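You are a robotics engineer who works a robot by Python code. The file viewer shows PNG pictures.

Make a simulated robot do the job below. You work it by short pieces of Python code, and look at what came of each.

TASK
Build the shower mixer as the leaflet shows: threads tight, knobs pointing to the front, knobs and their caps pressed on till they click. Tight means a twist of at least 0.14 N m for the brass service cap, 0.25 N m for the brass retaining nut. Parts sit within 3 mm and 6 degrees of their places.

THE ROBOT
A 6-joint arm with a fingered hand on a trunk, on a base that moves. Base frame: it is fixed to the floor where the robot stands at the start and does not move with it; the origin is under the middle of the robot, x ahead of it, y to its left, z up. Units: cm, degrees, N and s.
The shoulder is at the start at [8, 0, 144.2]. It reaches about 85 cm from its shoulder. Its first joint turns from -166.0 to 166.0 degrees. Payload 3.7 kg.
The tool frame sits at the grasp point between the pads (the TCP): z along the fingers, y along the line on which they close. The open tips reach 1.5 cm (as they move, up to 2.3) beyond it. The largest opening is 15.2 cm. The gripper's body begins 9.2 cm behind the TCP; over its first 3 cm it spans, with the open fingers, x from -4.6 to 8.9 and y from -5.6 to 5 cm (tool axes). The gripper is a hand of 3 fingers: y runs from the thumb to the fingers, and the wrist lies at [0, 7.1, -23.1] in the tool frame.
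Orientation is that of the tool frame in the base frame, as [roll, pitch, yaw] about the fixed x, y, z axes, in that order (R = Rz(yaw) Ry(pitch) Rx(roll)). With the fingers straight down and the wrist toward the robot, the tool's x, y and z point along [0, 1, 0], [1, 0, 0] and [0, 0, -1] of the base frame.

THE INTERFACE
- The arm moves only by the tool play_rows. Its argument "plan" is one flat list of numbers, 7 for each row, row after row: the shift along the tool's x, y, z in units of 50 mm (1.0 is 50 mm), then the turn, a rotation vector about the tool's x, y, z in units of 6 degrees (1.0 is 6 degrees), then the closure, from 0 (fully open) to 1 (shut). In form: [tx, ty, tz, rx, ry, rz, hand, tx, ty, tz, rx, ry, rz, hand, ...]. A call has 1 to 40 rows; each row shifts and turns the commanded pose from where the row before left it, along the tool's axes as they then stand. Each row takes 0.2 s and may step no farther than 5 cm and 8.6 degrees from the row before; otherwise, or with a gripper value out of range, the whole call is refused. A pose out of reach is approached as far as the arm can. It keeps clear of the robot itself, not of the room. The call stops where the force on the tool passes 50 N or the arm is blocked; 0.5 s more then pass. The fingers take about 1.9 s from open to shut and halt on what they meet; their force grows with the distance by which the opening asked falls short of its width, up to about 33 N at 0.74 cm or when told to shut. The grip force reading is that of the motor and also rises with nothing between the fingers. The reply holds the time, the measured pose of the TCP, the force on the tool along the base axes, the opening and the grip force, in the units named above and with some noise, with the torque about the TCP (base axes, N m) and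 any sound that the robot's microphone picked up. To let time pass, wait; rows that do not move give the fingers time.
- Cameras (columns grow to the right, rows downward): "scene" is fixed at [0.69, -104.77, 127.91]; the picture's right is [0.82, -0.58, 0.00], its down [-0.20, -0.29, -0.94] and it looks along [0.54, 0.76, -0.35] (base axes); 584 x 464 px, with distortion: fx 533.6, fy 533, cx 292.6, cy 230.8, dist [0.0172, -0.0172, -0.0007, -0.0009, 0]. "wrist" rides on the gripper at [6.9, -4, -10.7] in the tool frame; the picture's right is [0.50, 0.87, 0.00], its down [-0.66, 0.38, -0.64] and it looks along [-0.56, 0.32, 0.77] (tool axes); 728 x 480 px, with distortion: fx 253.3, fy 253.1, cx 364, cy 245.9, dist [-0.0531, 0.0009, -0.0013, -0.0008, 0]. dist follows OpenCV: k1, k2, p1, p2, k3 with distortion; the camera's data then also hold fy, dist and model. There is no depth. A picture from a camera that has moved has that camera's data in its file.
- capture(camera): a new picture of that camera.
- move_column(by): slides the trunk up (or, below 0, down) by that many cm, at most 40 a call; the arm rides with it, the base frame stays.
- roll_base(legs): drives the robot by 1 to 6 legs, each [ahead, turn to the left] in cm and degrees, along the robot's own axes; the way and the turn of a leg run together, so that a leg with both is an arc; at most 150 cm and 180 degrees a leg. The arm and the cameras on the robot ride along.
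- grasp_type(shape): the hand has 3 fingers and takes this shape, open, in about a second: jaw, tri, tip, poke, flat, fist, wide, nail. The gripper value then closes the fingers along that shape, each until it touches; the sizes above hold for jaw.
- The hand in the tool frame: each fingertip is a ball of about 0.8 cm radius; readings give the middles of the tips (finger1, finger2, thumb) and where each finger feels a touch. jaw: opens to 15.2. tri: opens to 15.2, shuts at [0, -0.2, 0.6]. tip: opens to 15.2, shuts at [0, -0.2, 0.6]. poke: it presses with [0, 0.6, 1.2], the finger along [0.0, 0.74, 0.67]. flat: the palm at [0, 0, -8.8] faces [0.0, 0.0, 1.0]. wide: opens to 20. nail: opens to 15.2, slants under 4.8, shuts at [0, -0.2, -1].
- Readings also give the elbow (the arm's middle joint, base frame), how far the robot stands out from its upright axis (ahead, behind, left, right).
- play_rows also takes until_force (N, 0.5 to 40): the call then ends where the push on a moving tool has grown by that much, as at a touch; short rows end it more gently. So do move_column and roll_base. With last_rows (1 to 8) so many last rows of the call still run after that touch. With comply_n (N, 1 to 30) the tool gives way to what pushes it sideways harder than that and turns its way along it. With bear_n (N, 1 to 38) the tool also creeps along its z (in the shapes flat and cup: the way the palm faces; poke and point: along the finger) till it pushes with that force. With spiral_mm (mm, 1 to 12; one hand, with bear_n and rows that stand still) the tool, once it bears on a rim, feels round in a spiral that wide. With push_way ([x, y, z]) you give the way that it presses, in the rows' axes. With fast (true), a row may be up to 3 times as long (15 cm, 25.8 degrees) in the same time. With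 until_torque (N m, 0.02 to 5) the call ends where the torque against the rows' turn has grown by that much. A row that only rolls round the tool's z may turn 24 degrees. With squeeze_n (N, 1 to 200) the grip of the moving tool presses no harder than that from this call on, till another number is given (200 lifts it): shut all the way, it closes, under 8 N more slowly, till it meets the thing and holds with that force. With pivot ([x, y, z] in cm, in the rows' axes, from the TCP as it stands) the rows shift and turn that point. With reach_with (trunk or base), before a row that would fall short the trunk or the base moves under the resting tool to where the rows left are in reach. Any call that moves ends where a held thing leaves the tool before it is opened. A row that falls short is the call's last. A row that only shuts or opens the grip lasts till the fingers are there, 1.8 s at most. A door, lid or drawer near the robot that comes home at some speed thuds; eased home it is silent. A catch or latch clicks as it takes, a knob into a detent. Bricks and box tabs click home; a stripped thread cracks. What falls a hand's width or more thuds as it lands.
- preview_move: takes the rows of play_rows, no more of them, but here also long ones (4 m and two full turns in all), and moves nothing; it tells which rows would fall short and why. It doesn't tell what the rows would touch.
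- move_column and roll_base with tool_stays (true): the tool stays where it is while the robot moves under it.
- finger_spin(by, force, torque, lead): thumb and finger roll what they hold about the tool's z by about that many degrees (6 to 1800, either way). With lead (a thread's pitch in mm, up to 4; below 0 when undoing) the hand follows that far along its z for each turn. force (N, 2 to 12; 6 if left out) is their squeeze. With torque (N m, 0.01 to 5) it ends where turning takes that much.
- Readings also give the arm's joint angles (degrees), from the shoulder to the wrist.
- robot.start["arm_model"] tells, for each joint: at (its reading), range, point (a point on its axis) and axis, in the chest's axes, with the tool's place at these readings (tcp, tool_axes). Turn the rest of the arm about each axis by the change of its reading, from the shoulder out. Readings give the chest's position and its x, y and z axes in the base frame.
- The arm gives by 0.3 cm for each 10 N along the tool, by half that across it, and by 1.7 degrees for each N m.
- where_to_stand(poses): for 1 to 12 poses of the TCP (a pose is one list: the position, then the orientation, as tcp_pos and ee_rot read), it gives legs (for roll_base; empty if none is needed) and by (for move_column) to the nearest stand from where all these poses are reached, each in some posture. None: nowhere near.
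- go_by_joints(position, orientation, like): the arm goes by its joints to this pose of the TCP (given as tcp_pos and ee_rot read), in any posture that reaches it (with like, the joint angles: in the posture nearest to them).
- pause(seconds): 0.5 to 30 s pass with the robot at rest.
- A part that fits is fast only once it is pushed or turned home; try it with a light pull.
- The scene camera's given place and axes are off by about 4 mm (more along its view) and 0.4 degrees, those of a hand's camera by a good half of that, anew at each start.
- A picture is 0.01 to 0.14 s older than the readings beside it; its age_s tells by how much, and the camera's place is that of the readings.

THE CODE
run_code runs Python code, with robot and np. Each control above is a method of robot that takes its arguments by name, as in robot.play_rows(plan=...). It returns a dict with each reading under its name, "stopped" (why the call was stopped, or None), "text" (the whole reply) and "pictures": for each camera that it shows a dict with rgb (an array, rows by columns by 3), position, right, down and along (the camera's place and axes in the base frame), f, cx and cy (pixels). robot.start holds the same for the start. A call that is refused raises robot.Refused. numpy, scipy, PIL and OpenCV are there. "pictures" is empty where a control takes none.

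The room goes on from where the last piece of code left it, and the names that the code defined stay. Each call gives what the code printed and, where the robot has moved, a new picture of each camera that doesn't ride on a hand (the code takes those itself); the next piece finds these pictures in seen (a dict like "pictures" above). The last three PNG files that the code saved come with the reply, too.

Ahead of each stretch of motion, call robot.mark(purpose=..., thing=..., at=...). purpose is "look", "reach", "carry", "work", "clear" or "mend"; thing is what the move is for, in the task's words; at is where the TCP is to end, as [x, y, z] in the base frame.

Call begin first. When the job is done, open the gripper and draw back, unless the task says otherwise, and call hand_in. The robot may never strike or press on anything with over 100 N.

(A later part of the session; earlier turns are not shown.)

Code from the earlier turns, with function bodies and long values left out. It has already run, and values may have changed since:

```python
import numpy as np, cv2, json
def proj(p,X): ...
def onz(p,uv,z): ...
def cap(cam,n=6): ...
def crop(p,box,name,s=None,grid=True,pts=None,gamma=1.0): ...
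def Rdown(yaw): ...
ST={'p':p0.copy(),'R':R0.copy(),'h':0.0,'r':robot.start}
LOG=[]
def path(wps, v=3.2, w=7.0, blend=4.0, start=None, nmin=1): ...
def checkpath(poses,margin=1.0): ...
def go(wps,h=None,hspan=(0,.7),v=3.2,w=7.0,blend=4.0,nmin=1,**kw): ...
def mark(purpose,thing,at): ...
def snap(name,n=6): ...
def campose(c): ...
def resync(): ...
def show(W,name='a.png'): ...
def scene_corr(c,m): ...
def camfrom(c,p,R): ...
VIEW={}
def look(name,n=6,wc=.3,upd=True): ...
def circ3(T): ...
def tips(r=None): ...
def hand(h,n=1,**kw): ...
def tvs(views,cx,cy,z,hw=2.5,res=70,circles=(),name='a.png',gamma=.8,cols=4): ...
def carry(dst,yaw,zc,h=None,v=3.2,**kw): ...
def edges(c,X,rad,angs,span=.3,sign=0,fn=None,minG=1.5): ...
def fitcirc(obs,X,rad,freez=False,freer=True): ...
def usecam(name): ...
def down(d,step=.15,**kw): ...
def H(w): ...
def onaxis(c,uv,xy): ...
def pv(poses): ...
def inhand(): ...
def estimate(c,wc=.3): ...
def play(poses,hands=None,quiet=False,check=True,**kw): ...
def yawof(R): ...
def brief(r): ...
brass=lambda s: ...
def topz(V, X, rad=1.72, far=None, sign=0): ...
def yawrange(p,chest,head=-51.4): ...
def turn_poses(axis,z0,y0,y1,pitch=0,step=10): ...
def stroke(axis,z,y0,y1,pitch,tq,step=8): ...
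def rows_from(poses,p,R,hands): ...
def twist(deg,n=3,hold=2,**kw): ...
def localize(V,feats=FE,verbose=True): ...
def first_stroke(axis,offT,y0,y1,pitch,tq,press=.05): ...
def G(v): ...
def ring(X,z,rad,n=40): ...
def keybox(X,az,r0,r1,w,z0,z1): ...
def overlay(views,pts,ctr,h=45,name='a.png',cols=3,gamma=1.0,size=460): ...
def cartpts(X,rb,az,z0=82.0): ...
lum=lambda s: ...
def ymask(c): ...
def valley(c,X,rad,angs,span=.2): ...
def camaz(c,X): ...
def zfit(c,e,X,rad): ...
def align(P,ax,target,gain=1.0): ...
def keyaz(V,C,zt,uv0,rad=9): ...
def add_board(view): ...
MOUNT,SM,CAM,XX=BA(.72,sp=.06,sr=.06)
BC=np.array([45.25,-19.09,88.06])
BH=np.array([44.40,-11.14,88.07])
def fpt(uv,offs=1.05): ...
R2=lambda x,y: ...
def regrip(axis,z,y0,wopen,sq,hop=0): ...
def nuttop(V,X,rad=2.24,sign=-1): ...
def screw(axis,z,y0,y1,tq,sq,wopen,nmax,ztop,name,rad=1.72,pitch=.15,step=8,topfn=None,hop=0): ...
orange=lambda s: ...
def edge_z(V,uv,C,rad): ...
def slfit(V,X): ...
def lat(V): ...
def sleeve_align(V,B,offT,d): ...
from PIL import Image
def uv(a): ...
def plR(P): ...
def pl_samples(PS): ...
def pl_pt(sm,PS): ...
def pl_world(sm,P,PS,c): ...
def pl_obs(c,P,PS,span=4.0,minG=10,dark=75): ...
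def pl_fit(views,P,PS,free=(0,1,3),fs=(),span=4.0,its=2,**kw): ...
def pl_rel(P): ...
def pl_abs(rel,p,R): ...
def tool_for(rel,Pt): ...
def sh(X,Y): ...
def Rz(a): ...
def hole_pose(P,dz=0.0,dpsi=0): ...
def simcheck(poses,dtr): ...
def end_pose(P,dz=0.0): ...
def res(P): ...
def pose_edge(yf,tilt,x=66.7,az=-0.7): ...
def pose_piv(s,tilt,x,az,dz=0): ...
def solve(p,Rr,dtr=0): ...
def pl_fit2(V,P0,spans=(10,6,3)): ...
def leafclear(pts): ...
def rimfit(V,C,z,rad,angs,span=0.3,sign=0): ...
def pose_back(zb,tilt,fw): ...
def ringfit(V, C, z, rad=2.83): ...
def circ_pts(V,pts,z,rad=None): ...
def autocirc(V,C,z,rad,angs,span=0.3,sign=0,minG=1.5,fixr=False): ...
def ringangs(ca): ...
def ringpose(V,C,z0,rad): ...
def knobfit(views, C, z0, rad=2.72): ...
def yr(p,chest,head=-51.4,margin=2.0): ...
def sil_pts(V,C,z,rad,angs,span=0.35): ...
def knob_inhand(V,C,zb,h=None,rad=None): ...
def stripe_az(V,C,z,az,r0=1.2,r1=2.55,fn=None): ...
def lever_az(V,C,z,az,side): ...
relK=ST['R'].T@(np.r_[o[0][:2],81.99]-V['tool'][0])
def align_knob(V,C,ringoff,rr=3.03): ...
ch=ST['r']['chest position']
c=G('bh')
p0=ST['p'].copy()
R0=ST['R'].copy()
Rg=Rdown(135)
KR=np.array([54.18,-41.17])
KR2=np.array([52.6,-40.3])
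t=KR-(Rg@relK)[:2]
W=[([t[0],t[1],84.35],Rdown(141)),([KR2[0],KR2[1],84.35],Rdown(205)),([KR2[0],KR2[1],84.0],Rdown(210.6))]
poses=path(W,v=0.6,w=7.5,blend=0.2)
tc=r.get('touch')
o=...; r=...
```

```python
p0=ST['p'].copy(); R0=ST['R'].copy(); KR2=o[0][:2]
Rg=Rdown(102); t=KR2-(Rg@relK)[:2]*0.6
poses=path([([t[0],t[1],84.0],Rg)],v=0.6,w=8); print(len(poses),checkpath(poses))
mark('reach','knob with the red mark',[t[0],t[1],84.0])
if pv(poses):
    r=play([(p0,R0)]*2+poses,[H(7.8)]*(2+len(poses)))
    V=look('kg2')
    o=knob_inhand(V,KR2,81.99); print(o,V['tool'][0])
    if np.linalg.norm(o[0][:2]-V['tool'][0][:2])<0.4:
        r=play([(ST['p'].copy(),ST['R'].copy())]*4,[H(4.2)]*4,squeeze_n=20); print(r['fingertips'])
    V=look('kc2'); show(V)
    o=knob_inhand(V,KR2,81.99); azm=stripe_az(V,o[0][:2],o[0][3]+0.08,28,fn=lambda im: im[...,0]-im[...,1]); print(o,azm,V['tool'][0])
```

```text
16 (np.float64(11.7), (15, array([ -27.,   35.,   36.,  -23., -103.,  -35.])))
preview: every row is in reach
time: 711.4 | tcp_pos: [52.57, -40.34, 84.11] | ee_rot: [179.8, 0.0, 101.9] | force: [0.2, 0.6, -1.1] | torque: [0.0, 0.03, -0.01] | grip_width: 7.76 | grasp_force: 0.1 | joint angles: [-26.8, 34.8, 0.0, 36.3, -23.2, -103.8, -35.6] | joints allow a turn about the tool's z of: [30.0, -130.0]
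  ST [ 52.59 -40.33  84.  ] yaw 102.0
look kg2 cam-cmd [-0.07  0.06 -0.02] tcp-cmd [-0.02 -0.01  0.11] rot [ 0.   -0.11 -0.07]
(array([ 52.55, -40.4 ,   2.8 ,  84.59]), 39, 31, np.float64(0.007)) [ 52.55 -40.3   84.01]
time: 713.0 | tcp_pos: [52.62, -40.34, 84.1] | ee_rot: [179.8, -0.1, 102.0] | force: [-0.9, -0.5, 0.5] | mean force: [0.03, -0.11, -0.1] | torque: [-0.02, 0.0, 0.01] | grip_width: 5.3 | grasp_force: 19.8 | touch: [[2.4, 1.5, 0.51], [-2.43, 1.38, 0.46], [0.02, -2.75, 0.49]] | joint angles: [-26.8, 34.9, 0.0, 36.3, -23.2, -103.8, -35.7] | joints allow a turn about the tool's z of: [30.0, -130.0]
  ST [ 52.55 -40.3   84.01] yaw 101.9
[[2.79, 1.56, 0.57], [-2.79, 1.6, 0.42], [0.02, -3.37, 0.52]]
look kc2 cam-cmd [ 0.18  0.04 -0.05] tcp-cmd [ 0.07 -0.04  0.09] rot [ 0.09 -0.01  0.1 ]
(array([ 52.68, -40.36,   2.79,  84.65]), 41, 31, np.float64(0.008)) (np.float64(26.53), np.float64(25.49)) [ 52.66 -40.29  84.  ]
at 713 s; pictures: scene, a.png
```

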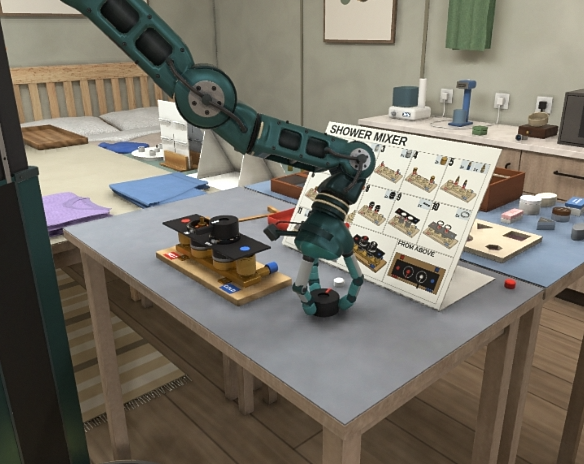

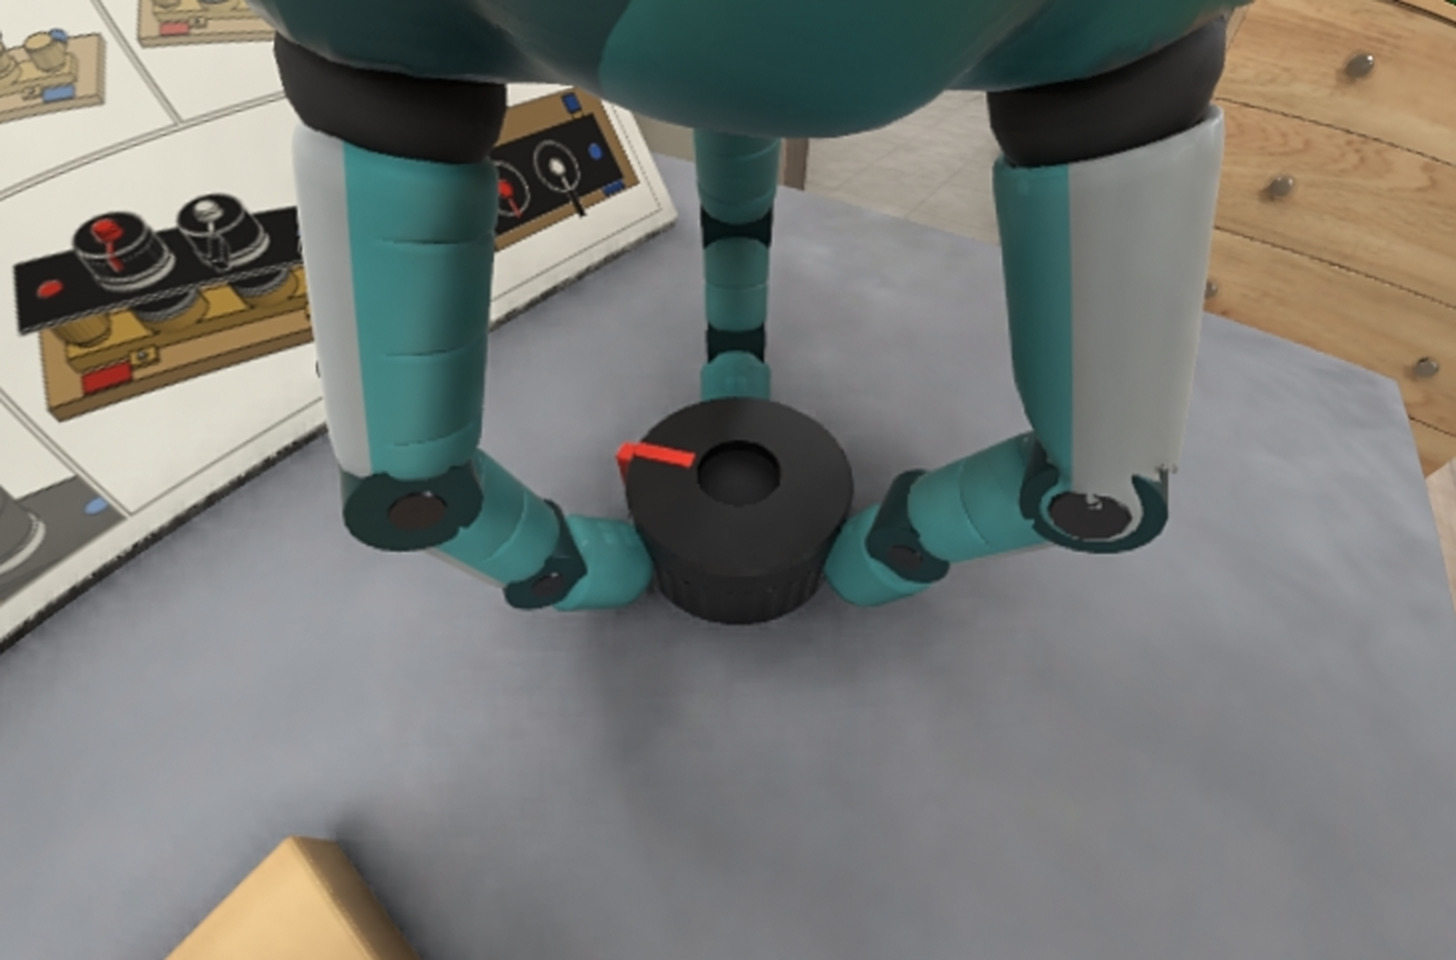

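```python
relK=ST['R'].T@(np.r_[o[0][:2],81.99]-V['tool'][0]); print(relK); dz_cam=V['position'][2]-81.99
R=Rdown(yawof(ST['R'])+186.2-26.0); t=BH[:2]+[0.02,0.04]-(R@relK)[:2]; print(t,yawof(R))
p0=ST['p'].copy()
Wb=[([p0[0],p0[1]+0.2,86.0],Rdown(112)),([52.5,-36.3,92.6],Rdown(152)),([51,-27,97.4],Rdown(195)),([47.5,-16,97.4],Rdown(238)),([t[0]+0.1,t[1]-0.1,97.2],Rdown(258)),([t[0],t[1],95.5],R)]
poses=path(Wb,v=2.2,w=7.5,blend=2.5); print(len(poses),checkpath(poses),[(np.round(p,1).tolist(),round(yawof(Rr))) for p,Rr in poses[-6:]])
mark('carry','knob with the red mark',[t[0],t[1],93.4])
if pv(poses):
    r=play(poses)
    V=look('kH'); show(V); crop(V,(270,60,450,300),'b.png',gamma=0.5)
    c=G('r2H4')
    a=autocirc(c,BH,91.15,3.0,np.arange(0,360,6),sign=-1,span=0.3); print('ring in r2H4',a,'spindle',onz(c,(358.5,198.5),92.72))
    print(align_knob(V,BH,np.zeros(2),rr=a[1]))
```

```text
[-0.07  0.    2.01]
[ 44.41 -11.17] 262.2345364932718
23 (np.float64(4.9), (3, array([ -31.,   24.,   65.,  -35., -110.,  -62.]))) [([48.0, -17.5, 97.4], 232), ([47.2, -15.6, 97.4], 240), ([46.1, -13.7, 97.3], 248), ([45.0, -12.0, 97.1], 255), ([44.5, -11.2, 96.1], 261), ([44.4, -11.2, 95.5], 262)]
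preview: every row is in reach
time: 718.1 | tcp_pos: [44.61, -11.23, 95.53] | ee_rot: [-180.0, -0.5, -98.0] | force: [-0.1, 0.4, -1.4] | torque: [0.0, -0.01, -0.02] | grip_width: 5.28 | grasp_force: 19.7 | touch: [[2.4, 1.44, 0.52], [-2.4, 1.35, 0.55], [-0.05, -2.8, 0.54]] | joint angles: [-77.5, -11.3, 0.0, 126.1, -21.6, -80.7, -149.3] | joints allow a turn about the tool's z of: [60.0, -20.0]
  ST [ 44.41 -11.17  95.5 ] yaw 262.2
look kH cam-cmd [ 0.16 -0.08 -0.01] tcp-cmd [ 0.2  -0.06  0.03] rot [-0.29  0.08 -0.06]
ring in r2H4 (array([ 44.35, -10.92]), np.float64(3.047), 60, np.float64(0.011)) spindle [ 44.45 -11.    92.72]
ring (array([ 44.34, -10.96]), np.float64(3.047), 28, np.float64(0.007)) recess (array([ 44.53, -11.19]), np.float64(1.028), 36, np.float64(0.011)) pred axis [ 44.53 -11.16  93.49]
[-0.2   0.22]
at 718 s; pictures: scene, a.png, b.png
```

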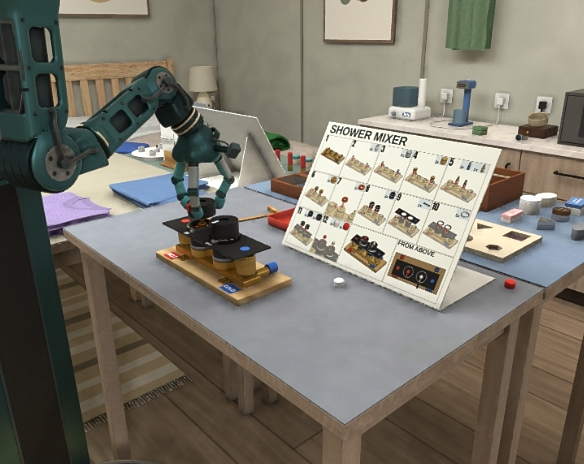

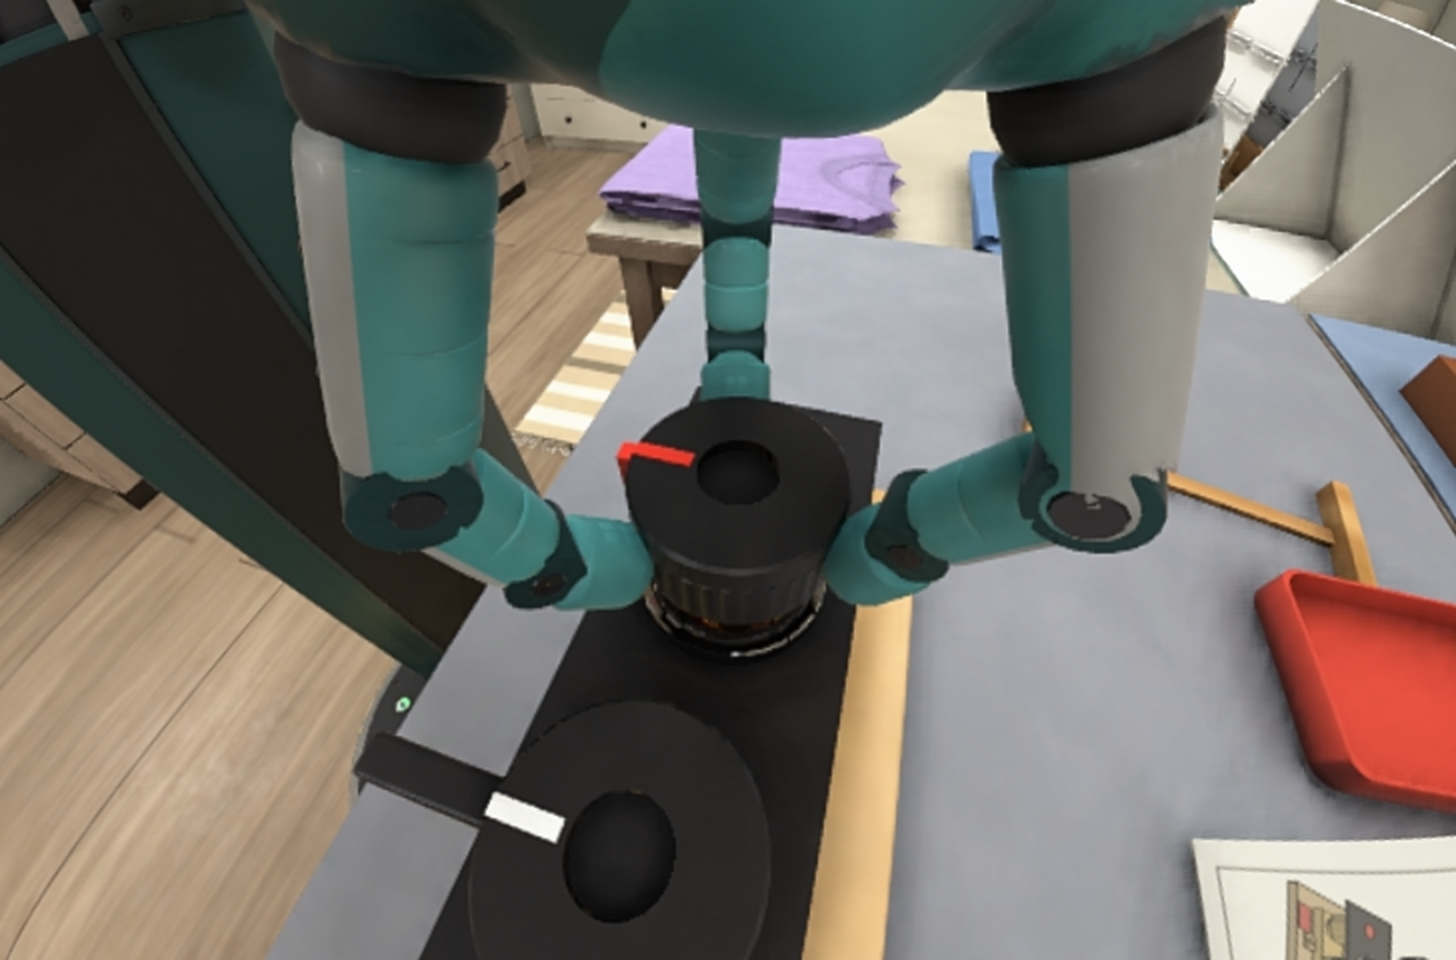

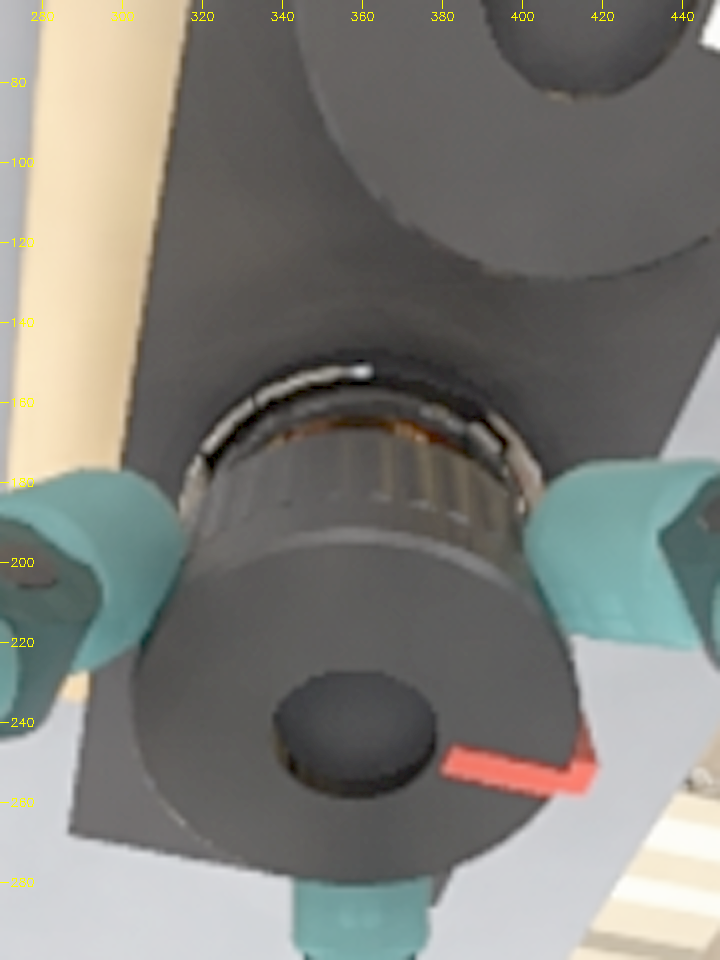

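```python
redf2=lambda im: im[...,0]-im[...,1]
kr=autocirc(V,BC+[0,0.1,0],94.25,1.04,np.arange(0,360,10),sign=1,span=0.25,minG=0.2); print('right recess',kr,'->',kr[0]+8.0*uv(96.1), stripe_az(V,kr[0],94.33,186.2))
zb=V['position'][2]-dz_cam; print('red stripe',stripe_az(V,[44.53,-11.18],zb+2.7+0.08,186.2,fn=redf2))
d=np.array([44.43,-11.04])-np.array([44.53,-11.175])
p0=ST['p'].copy(); R0=ST['R'].copy()
W=[(p0+[d[0],d[1],-0.45],R0),([p0[0]+d[0],p0[1]+d[1],94.3],R0)]
r=go(W,v=0.25,blend=0.2,until_force=4)
V=look('kH2'); print('knob bottom',V['position'][2]-dz_cam)
print(align_knob(V,BH,np.array([0.1,-0.08]),rr=3.04))
```

```text
right recess (array([ 45.26, -19.04]), np.float64(1.049), 35, np.float64(0.007)) -> [ 44.41 -11.08] (np.float64(186.65), np.float64(186.45))
red stripe (np.float64(186.0), np.float64(185.91))
time: 720.0 | tcp_pos: [44.58, -11.18, 94.44] | ee_rot: [-180.0, -0.5, -98.1] | force: [0.2, -0.9, -0.4] | torque: [0.02, 0.01, -0.04] | grip_width: 5.22 | grasp_force: 20.1 | touch: [[2.38, 1.37, 0.45], [-2.39, 1.37, 0.48], [0.0, -2.69, 0.54]] | joint angles: [-77.7, -11.9, 0.0, 124.0, -21.9, -78.4, -148.1] | joints allow a turn about the tool's z of: [60.0, -20.0]
  ST [ 44.43 -11.09  94.3 ] yaw 262.2
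look kH2 cam-cmd [ 0.13 -0.11  0.01] tcp-cmd [ 0.15 -0.09  0.14] rot [-0.07 -0.05 -0.17]
knob bottom 92.3648211466469
ring (array([ 44.37, -10.99]), 3.04, 18, np.float64(0.009)) recess (array([ 44.52, -11.13]), np.float64(1.025), 36, np.float64(0.011)) pred axis [ 44.53 -11.1   92.32]
[-0.05  0.05]
at 720 s; pictures: scene
```

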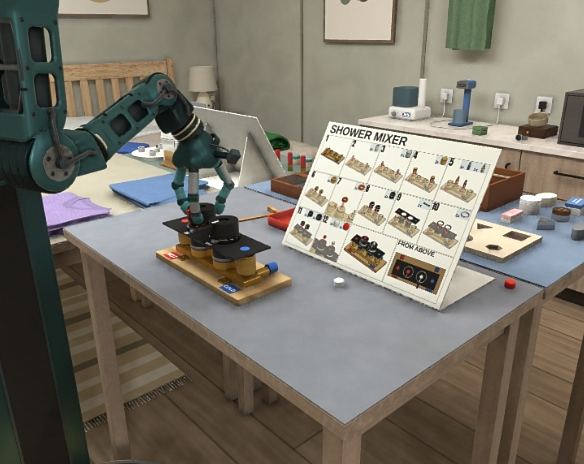

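```python
p0=ST['p'].copy(); R0=ST['R'].copy()
mark('work','knob with the red mark',[p0[0],p0[1],93.4])
r=go([([p0[0]-0.05,p0[1]+0.05,92.95],R0)],v=0.25,until_force=14)
V=look('kH3',upd=False); print('knob bottom',V['position'][2]-dz_cam)
S=scene_corr(cap('scene',12),SM)
crop(S,(160,180,270,265),'b.png',gamma=0.6)
```

```text
time: 722.3 | tcp_pos: [44.43, -11.23, 93.6] | ee_rot: [-179.8, -0.3, -98.1] | force: [-1.5, -2.5, 4.1] | torque: [0.01, -0.01, 0.0] | grip_width: 5.25 | grasp_force: 20.0 | touch: [[2.41, 1.41, 0.48], [-2.34, 1.45, 0.59], [0.06, -2.64, 0.56]] | joint angles: [-77.7, -12.3, 0.0, 122.6, -22.1, -76.4, -147.3] | joints allow a turn about the tool's z of: [60.0, -20.0] | heard: snap | stopped in row 8: the force on the tool changed by as much as was asked; the commanded pose now lies on the row's line, as far along as the tool got
  ST [ 44.5  -11.14  93.65] yaw 262.0
look kH3 cam-cmd [-0.01 -0.03  0.02] tcp-cmd [-0.07 -0.09 -0.05] rot [ 0.14 -0.14 -0.02]
knob bottom 91.67432267835193
at 722 s; pictures: scene, b.png
```

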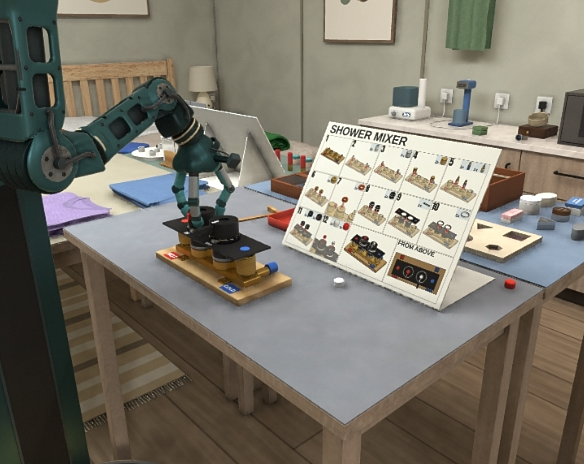

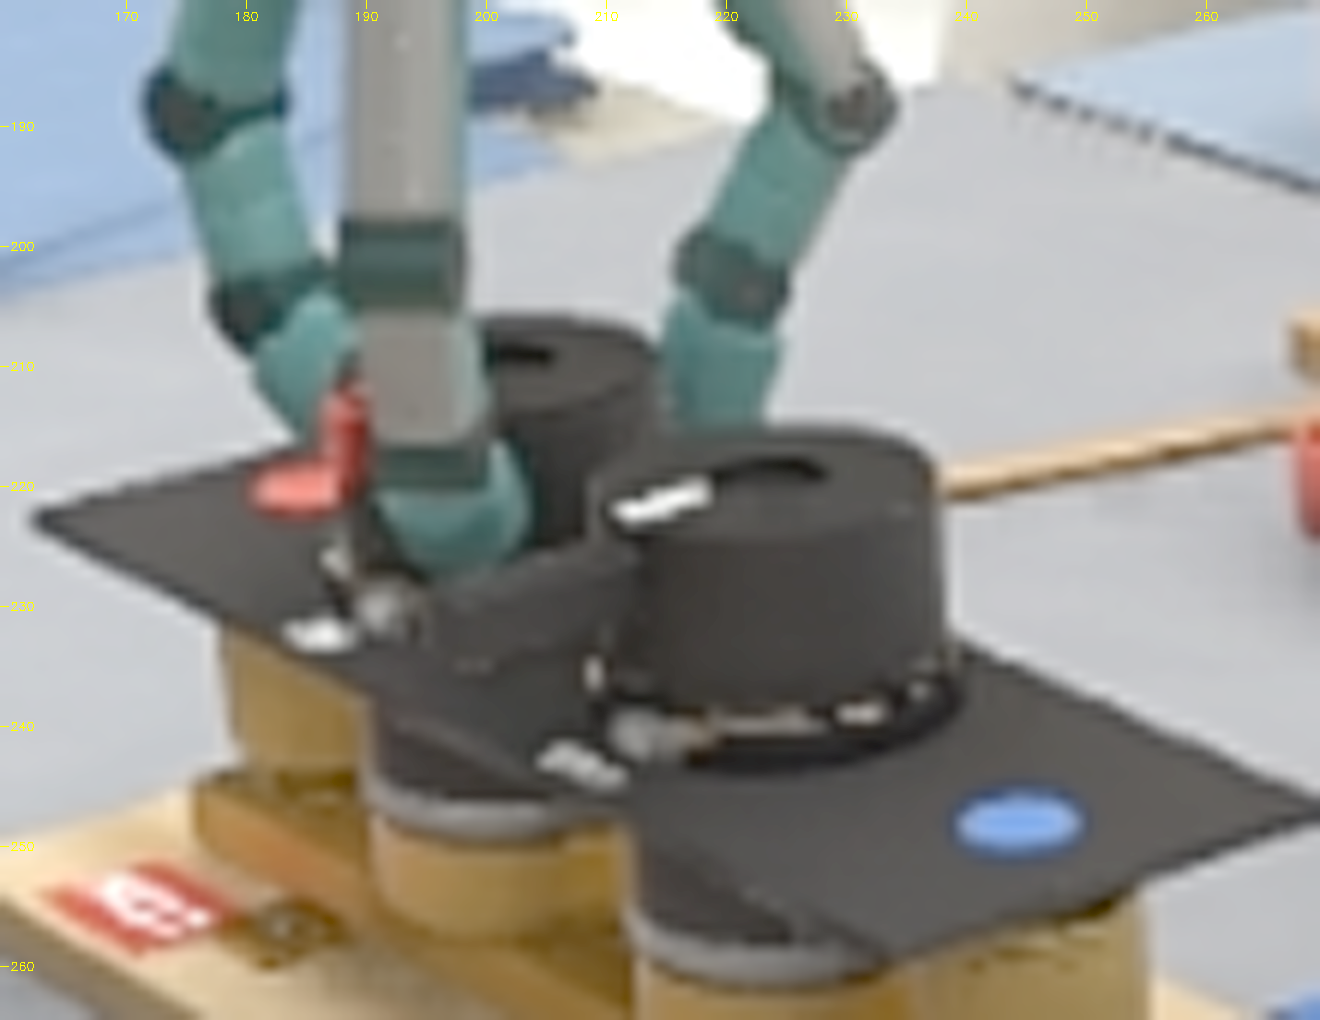

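```python
p=ST['p'].copy(); R=ST['R']
mark('work','red-marked knob: press home and light pull',[p[0],p[1],93.5])
r=play([(p+[0,0,-.25],R),(p+[0,0,-.5],R),(p+[0,0,-.5],R),(p+[0,0,-.5],R)])
c=snap('kp1',4); print(campose(c)[0])
r=play([(p+[0,0,-.1],R),(p+[0,0,.15],R),(p+[0,0,.32],R),(p+[0,0,.32],R),(p+[0,0,.32],R)])
c=snap('kp2',4); print(campose(c)[0])
```

```text
time: 723.6 | tcp_pos: [44.33, -11.01, 93.61] | ee_rot: [-179.4, -0.1, -98.1] | force: [-1.5, -4.0, 13.2] | mean force: [-1.03, -4.49, 12.66] | torque: [-0.02, -0.01, 0.02] | grip_width: 5.28 | grasp_force: 20.4 | touch: [[2.44, 1.42, 0.45], [-2.42, 1.44, 0.41], [-0.04, -2.7, 0.55]] | joint angles: [-77.9, -12.5, 0.0, 122.4, -22.4, -75.8, -146.8] | joints allow a turn about the tool's z of: [60.0, -20.0]
  ST [ 44.5  -11.14  93.15] yaw 262.0
[ 44.48 -11.28  93.31]
time: 725.1 | tcp_pos: [44.5, -11.16, 93.76] | ee_rot: [180.0, -0.2, -97.9] | force: [2.1, -2.8, -4.7] | mean force: [1.97, -3.67, -4.38] | torque: [-0.01, -0.01, -0.05] | grip_width: 5.25 | grasp_force: 20.1 | touch: [[2.39, 1.42, 0.5], [-2.39, 1.33, 0.53], [0.0, -2.77, 0.56]] | joint angles: [-77.7, -12.3, 0.0, 122.9, -21.8, -76.9, -147.6] | joints allow a turn about the tool's z of: [60.0, -20.0]
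  ST [ 44.5  -11.14  93.97] yaw 262.0
[ 44.41 -11.17  93.5 ]
at 725 s; pictures: scene
```

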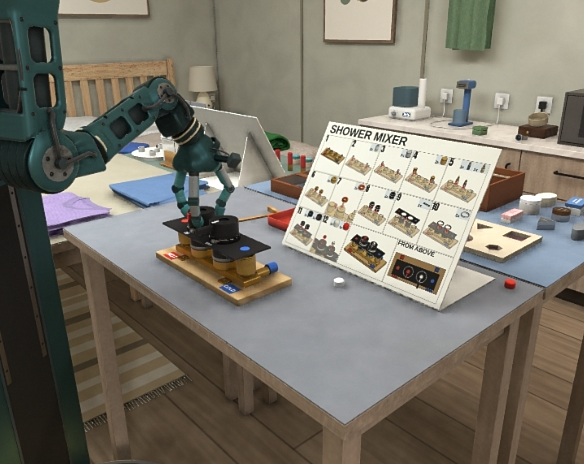

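```python
print(list(VIEW.keys()))
S=scene_corr(cap('scene',12),SM); VIEW['s_now']=S
print(onz(S,(339,280),83.0), onz(S,(510,282),83.0))
```

```text
['cv2h', 'cv2g', 'cv2c', 'cvC', 'cvC2', 'cvC3', 'cvC4', 'cv1g', 'cvH', 'cvH2', 'cvH3', 'f1g', 'f1c', 'f1H', 'f1H2', 'f2g', 'f2C', 'f2C2', 'k1h', 'k1c', 'k1C', 'k1C2', 'k1C3', 'k1C4', 'k1C5', 'k1C6', 'k1C7', 'k2g', 'k2c', 'k2H', 'k2H2', 'k2H3', 'wh', 'wg', 'wc', 'wH', 'wH2', 'wH3', 'bh', 'bg', 'bc', 'bC', 'bC2', 'n1g', 'n1c', 'n1C', 'n1C2', 'n1C3', 'n1C4', 'n2g', 'n2c', 'n2H', 'n2H3', 'n2H4', 'oh', 'oh2', 'og', 'oc', 'ol', 'oH', 'oM', 'oh3', 'og2', 'oc2', 'ol2', 'oH2', 'oH3', 's1h', 's1c', 's1C', 's1C2', 's2g', 's2c', 's2H', 's2H2', 'ph', 'ph2', 'pg', 'pc', 'pl', 'pm', 'pm2', 'pm3', 'pm4', 'pm5', 'pm6', 'pm7', 'pm8', 'pm9', 'pn1', 'pn2', 'pn3', 'pn4', 'pn5', 'pq1', 'pq2', 'pq3', 'pq4', 'pq5', 'pr1', 'pr2', 'pr3', 'pr4', 'pr5', 'pr6', 'r1h', 'r1h2', 'r1g', 'r1c', 'r1l', 'r1C', 'r1C2', 'r1C3', 'r1C4', 'r2h', 'r2g0', 'r2g', 'r2c', 'r2l', 'r2g2', 'r2g3', 'r2c2', 'r2l2', 'r2H', 'r2H2', 'r2H3', 'r2H4', 'lh', 'lc', 'lC', 'lC2', 'lC3', 'lC4', 'kh', 'kc', 'kg2', 'kc2', 'kH', 'kH2', 'kH3']
[ 61.09 -34.74  83.  ] [ 86.53 -54.62  83.  ]
at 725 s; pictures: none, as the robot has not moved
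```

```python
for v in ['kh','kc','r1C','r2h','r1h2','lh','lc']:
    V=G(v); print(v,V['position'].round(1),proj(V,[61,-34.6,83]).round())
tvs(['kh','kc','r1C','r2h','r1h2','lh','lc','s_now'],61,-34.6,83.0,hw=3,res=55,circles=[(61,-34.6,1.0)],name='a.png',gamma=1.2)
crop(S,(270,170,480,320),'b.png')
```

```text
kh [ 46.7 -39.   97.5] [[466. 251.]]
kc [ 48.6 -47.   94.3] [[302. 320.]]
r1C [ 40.4 -25.5 104.3] [[ 91. 117.]]
r2h [ 55.1 -63.1  95.7] [[419. 366.]]
r1h2 [ 42.8 -60.4  95.5] [[432. 375.]]
lh [33.1  6.6 97.3] [[1583575.  854625.]]
lc [33.3  6.5 94.3] [[18945.  9456.]]
at 725 s; pictures: a.png, b.png
```

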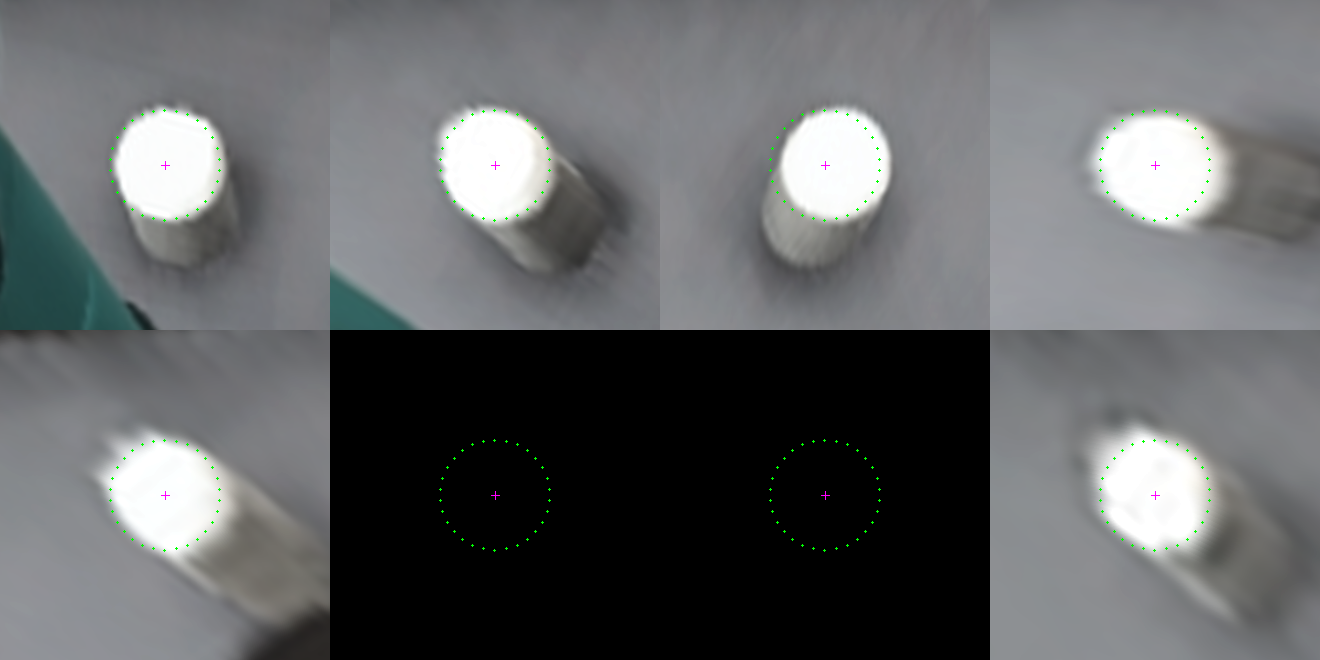

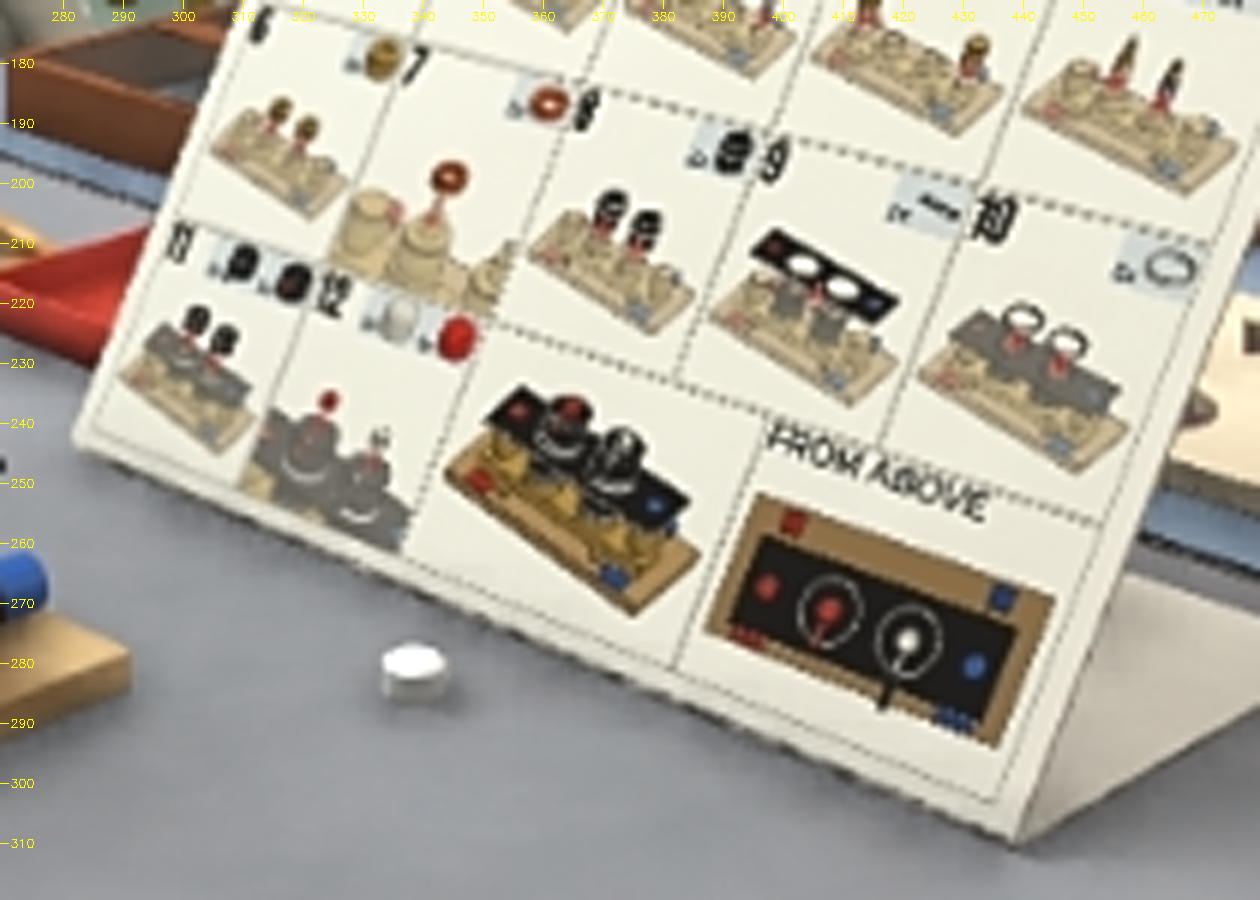

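```python
for r in LOG:
    if 500<r['time']<537: print(r['time'],r.get('shape'),np.round(r['tcp_pos'],2),r['grip_width'],r['grasp_force'],r['force'][2],r['fingertips'],r.get('touch'))
def cyl(C,z0,z1,rad,n=24):
    a=np.linspace(0,360,n,endpoint=False)
    return np.array([[C[0]+rad*np.cos(np.radians(t)),C[1]+rad*np.sin(np.radians(t)),z] for z in (z0,z1) for t in a])
ims=[]
for v in ['kh','kc','r1C','r2h']:
    V=G(v); u=proj(V,[61.03,-34.66,82.5])[0]
    ims.append(crop(V,(u[0]-22,u[1]-22,u[0]+22,u[1]+22),None,s=8,grid=False,pts=proj(V,cyl((61.03,-34.66),81.99,82.99,1.0)),gamma=1.2)[:344,:344])
Image.fromarray(np.hstack(ims)).save('a.png')
ch=ST['r']['chest position']
for z in (81.8,83.4,86,90,97): print(z,yr((61.03,-34.66,z),ch))
for z in (94,95.7,97,99): print(z,yr((45.25,-19.05,z),ch),yr((44.43,-11.07,z),ch))
```

```text
501.1 tip [ 44.53 -11.2   89.65] 5.07 0.0 -0.3 [[3.01, 1.69, 0.67], [-2.95, 1.72, 0.63], [0.03, -3.47, 0.58]] None
503.0 tip [ 44.55 -11.06  89.73] 5.07 0.1 -0.2 [[3.01, 1.69, 0.67], [-2.99, 1.73, 0.61], [-0.03, -3.37, 0.53]] None
504.3 tip [ 44.52 -10.9   89.7 ] 3.95 13.9 -0.5 [[2.39, 1.4, 0.6], [-2.42, 1.43, 0.66], [0.0, -2.59, 0.61]] [[2.08, 1.11, 0.59], [-1.9, 1.15, 0.63], [-0.01, -2.12, 0.61]]
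507.3 tip [ 44.42 -11.13  89.68] 3.96 13.9 0.2 [[2.39, 1.4, 0.6], [-2.33, 1.38, 0.65], [0.04, -2.66, 0.62]] [[2.0, 1.1, 0.61], [-1.89, 1.06, 0.51], [0.03, -2.05, 0.61]]
508.3 tip [ 44.54 -11.02  89.57] 3.95 13.9 0.0 [[2.39, 1.4, 0.6], [-2.37, 1.28, 0.66], [0.04, -2.66, 0.62]] [[2.05, 1.12, 0.6], [-1.91, 1.08, 0.62], [-0.01, -2.14, 0.61]]
509.5 tip [ 44.54 -10.93  89.69] 5.28 0.1 0.1 [[2.96, 1.62, 0.62], [-2.89, 1.64, 0.57], [0.02, -3.48, 0.68]] None
510.8 tip [ 44.51 -10.92  89.5 ] 5.28 0.0 -0.2 [[2.96, 1.62, 0.62], [-2.89, 1.64, 0.57], [0.02, -3.48, 0.68]] None
511.9 tip [ 44.5  -10.88  89.45] 4.1 17.7 0.6 [[2.46, 1.45, 0.55], [-2.26, 1.3, 0.57], [-0.02, -2.73, 0.57]] [[2.05, 1.17, 0.65], [-1.78, 1.09, 0.62], [0.14, -2.36, 0.6]]
515.0 tip [ 44.55 -11.04  89.52] 4.02 18.0 -1.7 [[2.45, 1.37, 0.58], [-2.33, 1.31, 0.46], [-0.02, -2.66, 0.66]] [[1.87, 1.11, 0.61], [-1.82, 1.14, 0.5], [-0.04, -2.18, 0.64]]
516.2 tip [ 44.55 -11.03  89.51] 4.05 18.0 -0.2 [[2.45, 1.37, 0.58], [-2.33, 1.31, 0.46], [-0.02, -2.66, 0.66]] [[1.92, 1.09, 0.66], [-1.84, 1.06, 0.54], [0.06, -2.22, 0.57]]
517.4 tip [ 44.55 -11.03  89.5 ] 5.14 0.1 0.0 [[2.96, 1.73, 0.61], [-2.81, 1.72, 0.6], [-0.13, -3.42, 0.57]] None
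520.3 tip [47.38 12.22 85.48] 4.49 0.1 0.6 [[2.62, 1.49, 0.61], [-2.58, 1.54, 0.61], [-0.07, -3.06, 0.62]] None
523.8 tip [47.32 12.16 83.5 ] 4.5 0.1 1.3 [[2.62, 1.49, 0.61], [-2.58, 1.54, 0.61], [-0.07, -3.06, 0.62]] [None, None, [0.01, -3.3, 1.47]]
525.2 tip [47.31 12.14 83.47] 2.9 6.1 3.1 [[1.86, 1.09, 0.61], [-1.88, 1.08, 0.47], [0.06, -2.03, 0.56]] [[1.44, 0.78, 0.71], [-1.41, 0.82, 0.48], [0.04, -1.76, 0.9]]
526.4 tip [47.37 12.17 85.74] 2.91 6.3 -0.5 [[1.79, 1.07, 0.58], [-1.88, 1.08, 0.47], [0.06, -2.03, 0.56]] [[1.28, 0.79, 0.55], [-1.43, 0.81, 0.49], [0.02, -1.45, 0.65]]
528.2 tip [46.39  5.34 93.72] 1.5 0.0 0.5 [[1.4, 0.87, 0.68], [-1.39, 0.83, 0.61], [-0.04, -1.51, 0.62]] None
532.1 nail [46.44  4.41 85.09] 4.8 1.8 -0.3 [[2.55, 1.52, -0.95], [-2.58, 1.53, -1.07], [0.07, -3.36, -0.49]] None
534.7 nail [46.29  4.41 81.87] 4.31 0.0 -0.2 [[2.55, 1.52, -0.95], [-2.58, 1.53, -1.07], [0.0, -3.07, -1.02]] [[2.23, 1.33, 0.01], None, [0.83, -5.69, -1.63]]
536.2 nail [46.25  4.35 81.75] 2.91 5.1 2.8 [[1.94, 1.03, -1.11], [-1.92, 1.18, -1.1], [-0.03, -2.35, -1.04]] [[1.5, 0.84, -0.88], [-1.38, 0.84, -0.85], [-0.05, -1.74, -0.94]]
81.8 (166, 245)
83.4 (155, 245)
86 (137, 244)
90 (105, 243)
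97 (147, 242)
94 (186, 263) (202, 280)
95.7 (190, 263) (207, 280)
97 (194, 262) (210, 279)
99 (199, 262) (216, 279)
at 725 s; pictures: a.png
```

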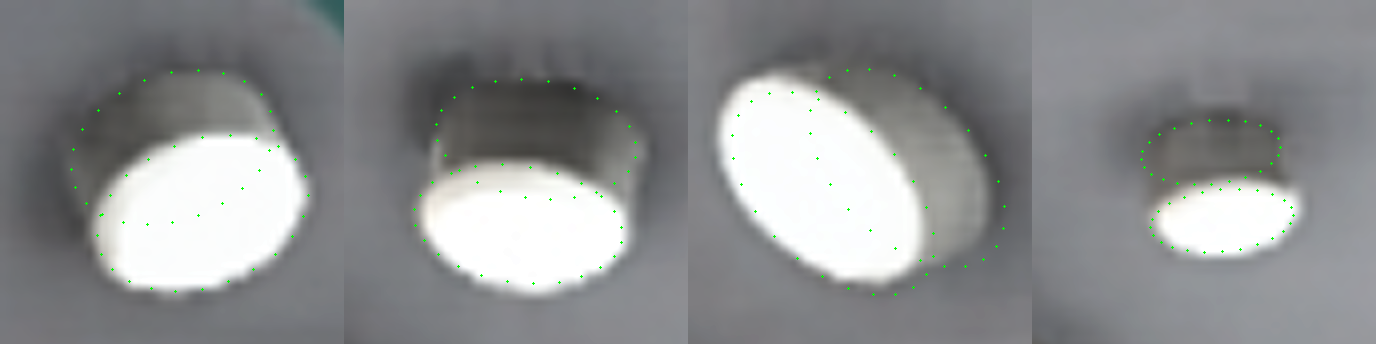

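```python
V=look('kH5',12,upd=False); u=proj(V,[44.43,-11.07,94.25])[0]; print(u)
crop(V,(u[0]-50,u[1]-45,u[0]+50,u[1]+45),'a.png',gamma=.45)
show(V,'b.png')
```

```text
look kH5 cam-cmd [-0.09 -0.03 -0.48] tcp-cmd [ 0.   -0.02 -0.21] rot [0.11 0.09 0.08]
[358.54 242.11]
at 725 s; pictures: a.png, b.png
```

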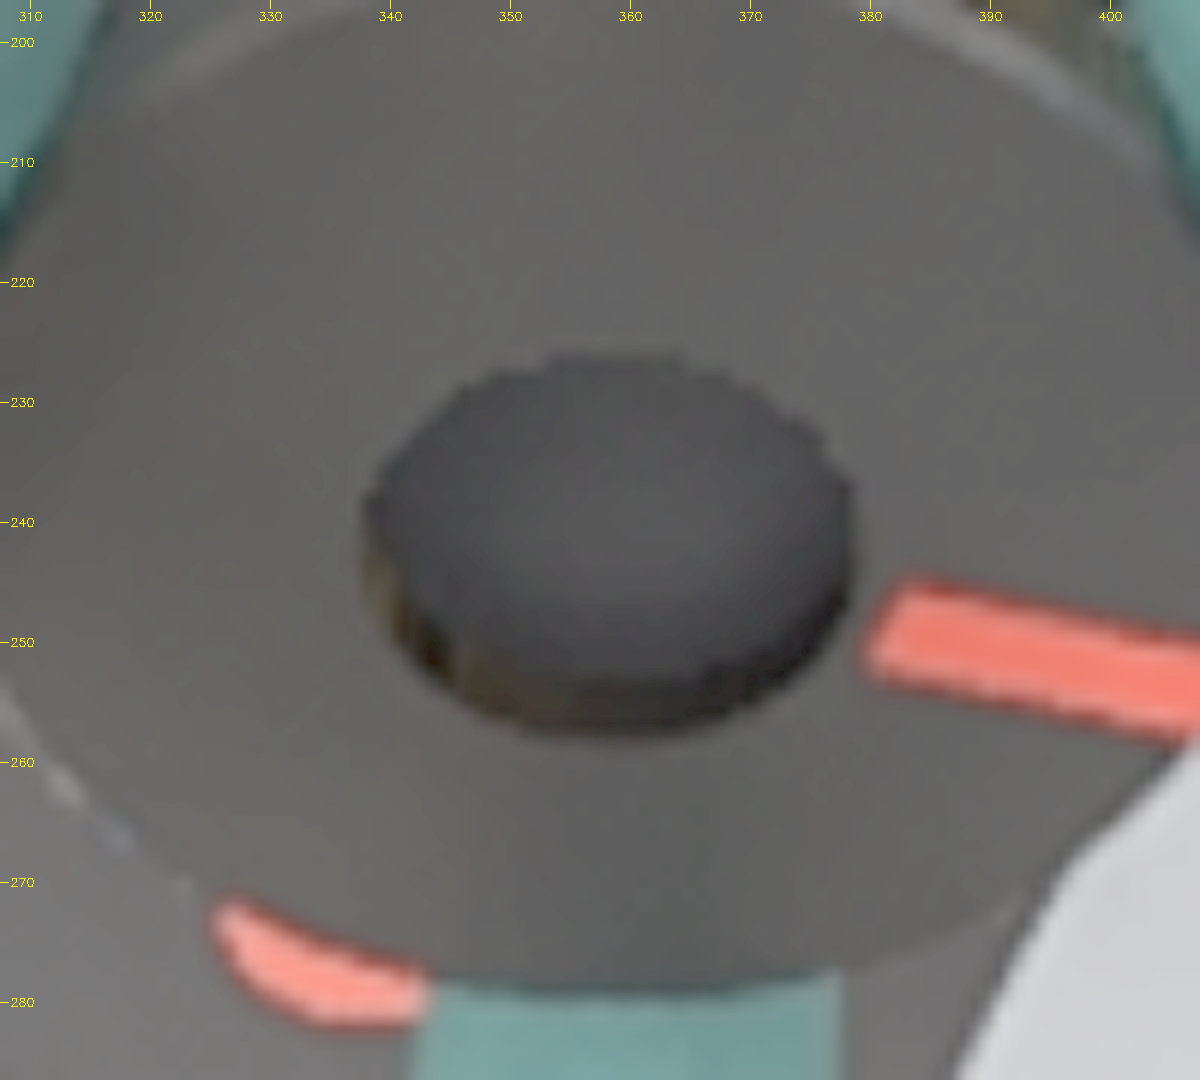

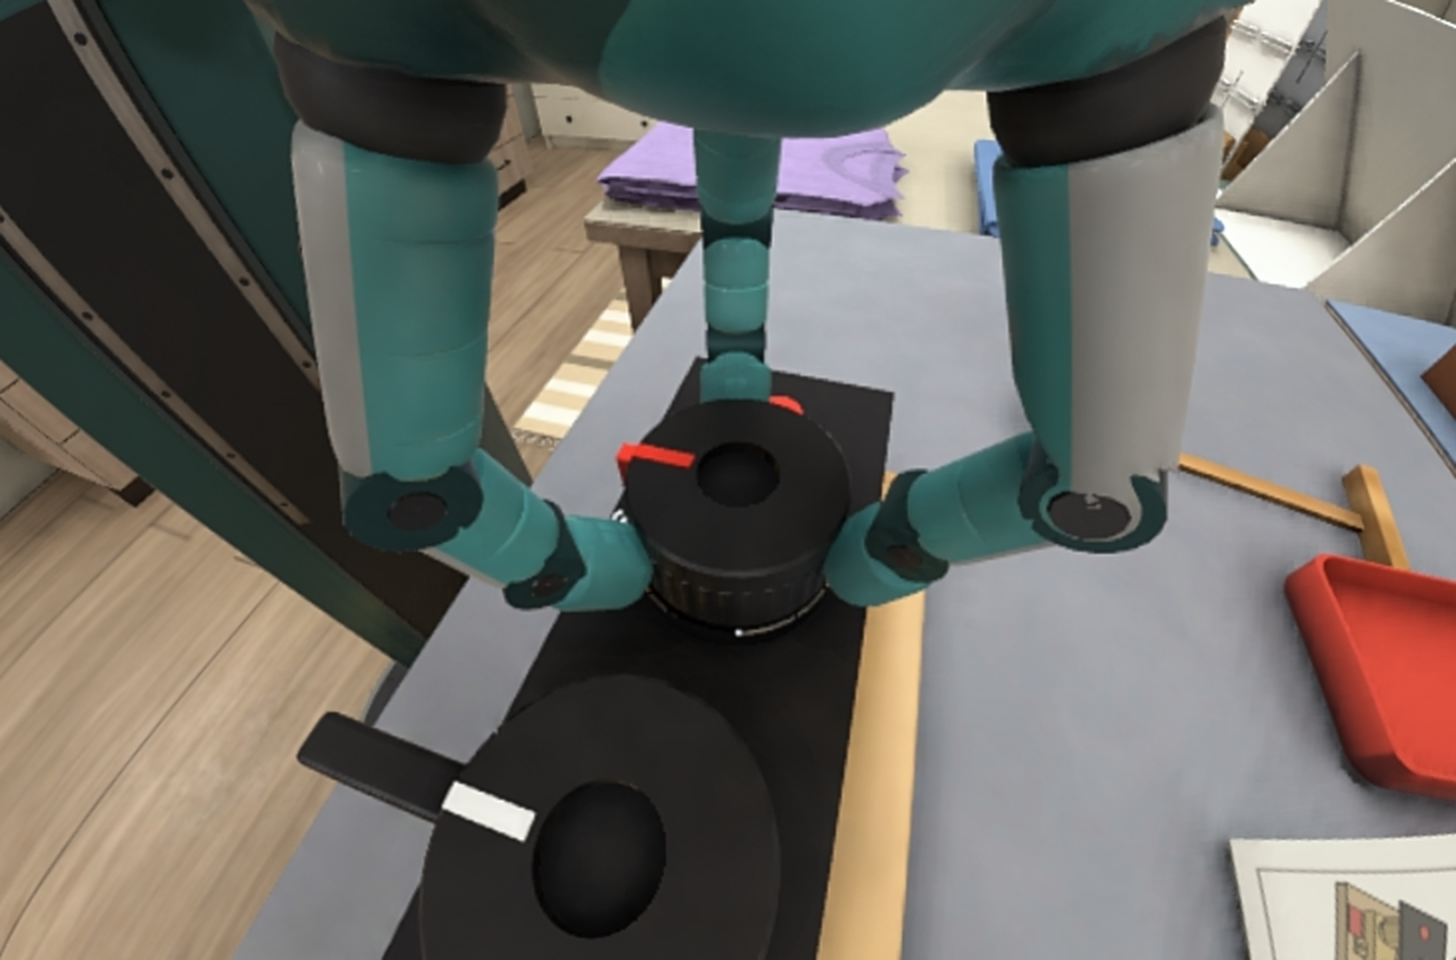

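```python
ims=[]
for v in ['oh','oh2','og']:
    V=G(v); u=proj(V,[47.33,12.15,82.5])[0]
    ims.append(crop(V,(u[0]-38,u[1]-38,u[0]+38,u[1]+38),None,s=6,grid=False,pts=proj(V,cyl((47.33,12.15),81.99,82.79,1.5)),gamma=.9)[:450,:450])
Image.fromarray(np.hstack(ims)).save('a.png')
V=VIEW['kH5']
print(autocirc(V,(44.43,-11.07),94.27,1.04,np.arange(0,360,8),sign=1,minG=.2))
print(autocirc(V,(45.25,-19.05),94.27,1.04,np.arange(0,360,8),sign=1,minG=.2))
for z in (94.1,94.2,94.3,94.4):
    print(z,[autocirc(G(v),(45.25,-19.05),z,1.04,np.arange(0,360,8),sign=1,minG=.2)[:2] for v in ['kH','kH2','kH3','kH5','lC4']])
```

```text
(array([ 44.42, -11.02]), np.float64(1.045), 45, np.float64(0.013))
(array([ 45.22, -19.03]), np.float64(1.05), 43, np.float64(0.003))
94.1 [(array([ 45.23, -19.05]), np.float64(1.061)), (array([ 45.26, -19.06]), np.float64(1.061)), (array([ 45.21, -19.03]), np.float64(1.071)), (array([ 45.19, -19.04]), np.float64(1.068)), (array([ 45.07, -18.71]), np.float64(1.072))]
94.2 [(array([ 45.25, -19.04]), np.float64(1.052)), (array([ 45.27, -19.05]), np.float64(1.05)), (array([ 45.23, -19.03]), np.float64(1.06)), (array([ 45.2 , -19.04]), np.float64(1.057)), (array([ 45.1 , -18.79]), np.float64(1.061))]
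94.3 [(array([ 45.27, -19.04]), np.float64(1.043)), (array([ 45.29, -19.05]), np.float64(1.04)), (array([ 45.25, -19.02]), np.float64(1.049)), (array([ 45.23, -19.03]), np.float64(1.047)), (array([ 45.12, -18.87]), np.float64(1.05))]
94.4 [(array([ 45.29, -19.03]), np.float64(1.034)), (array([ 45.31, -19.04]), np.float64(1.031)), (array([ 45.27, -19.02]), np.float64(1.038)), (array([ 45.25, -19.03]), np.float64(1.035)), (array([ 45.15, -18.95]), np.float64(1.039))]
at 725 s; pictures: a.png
```

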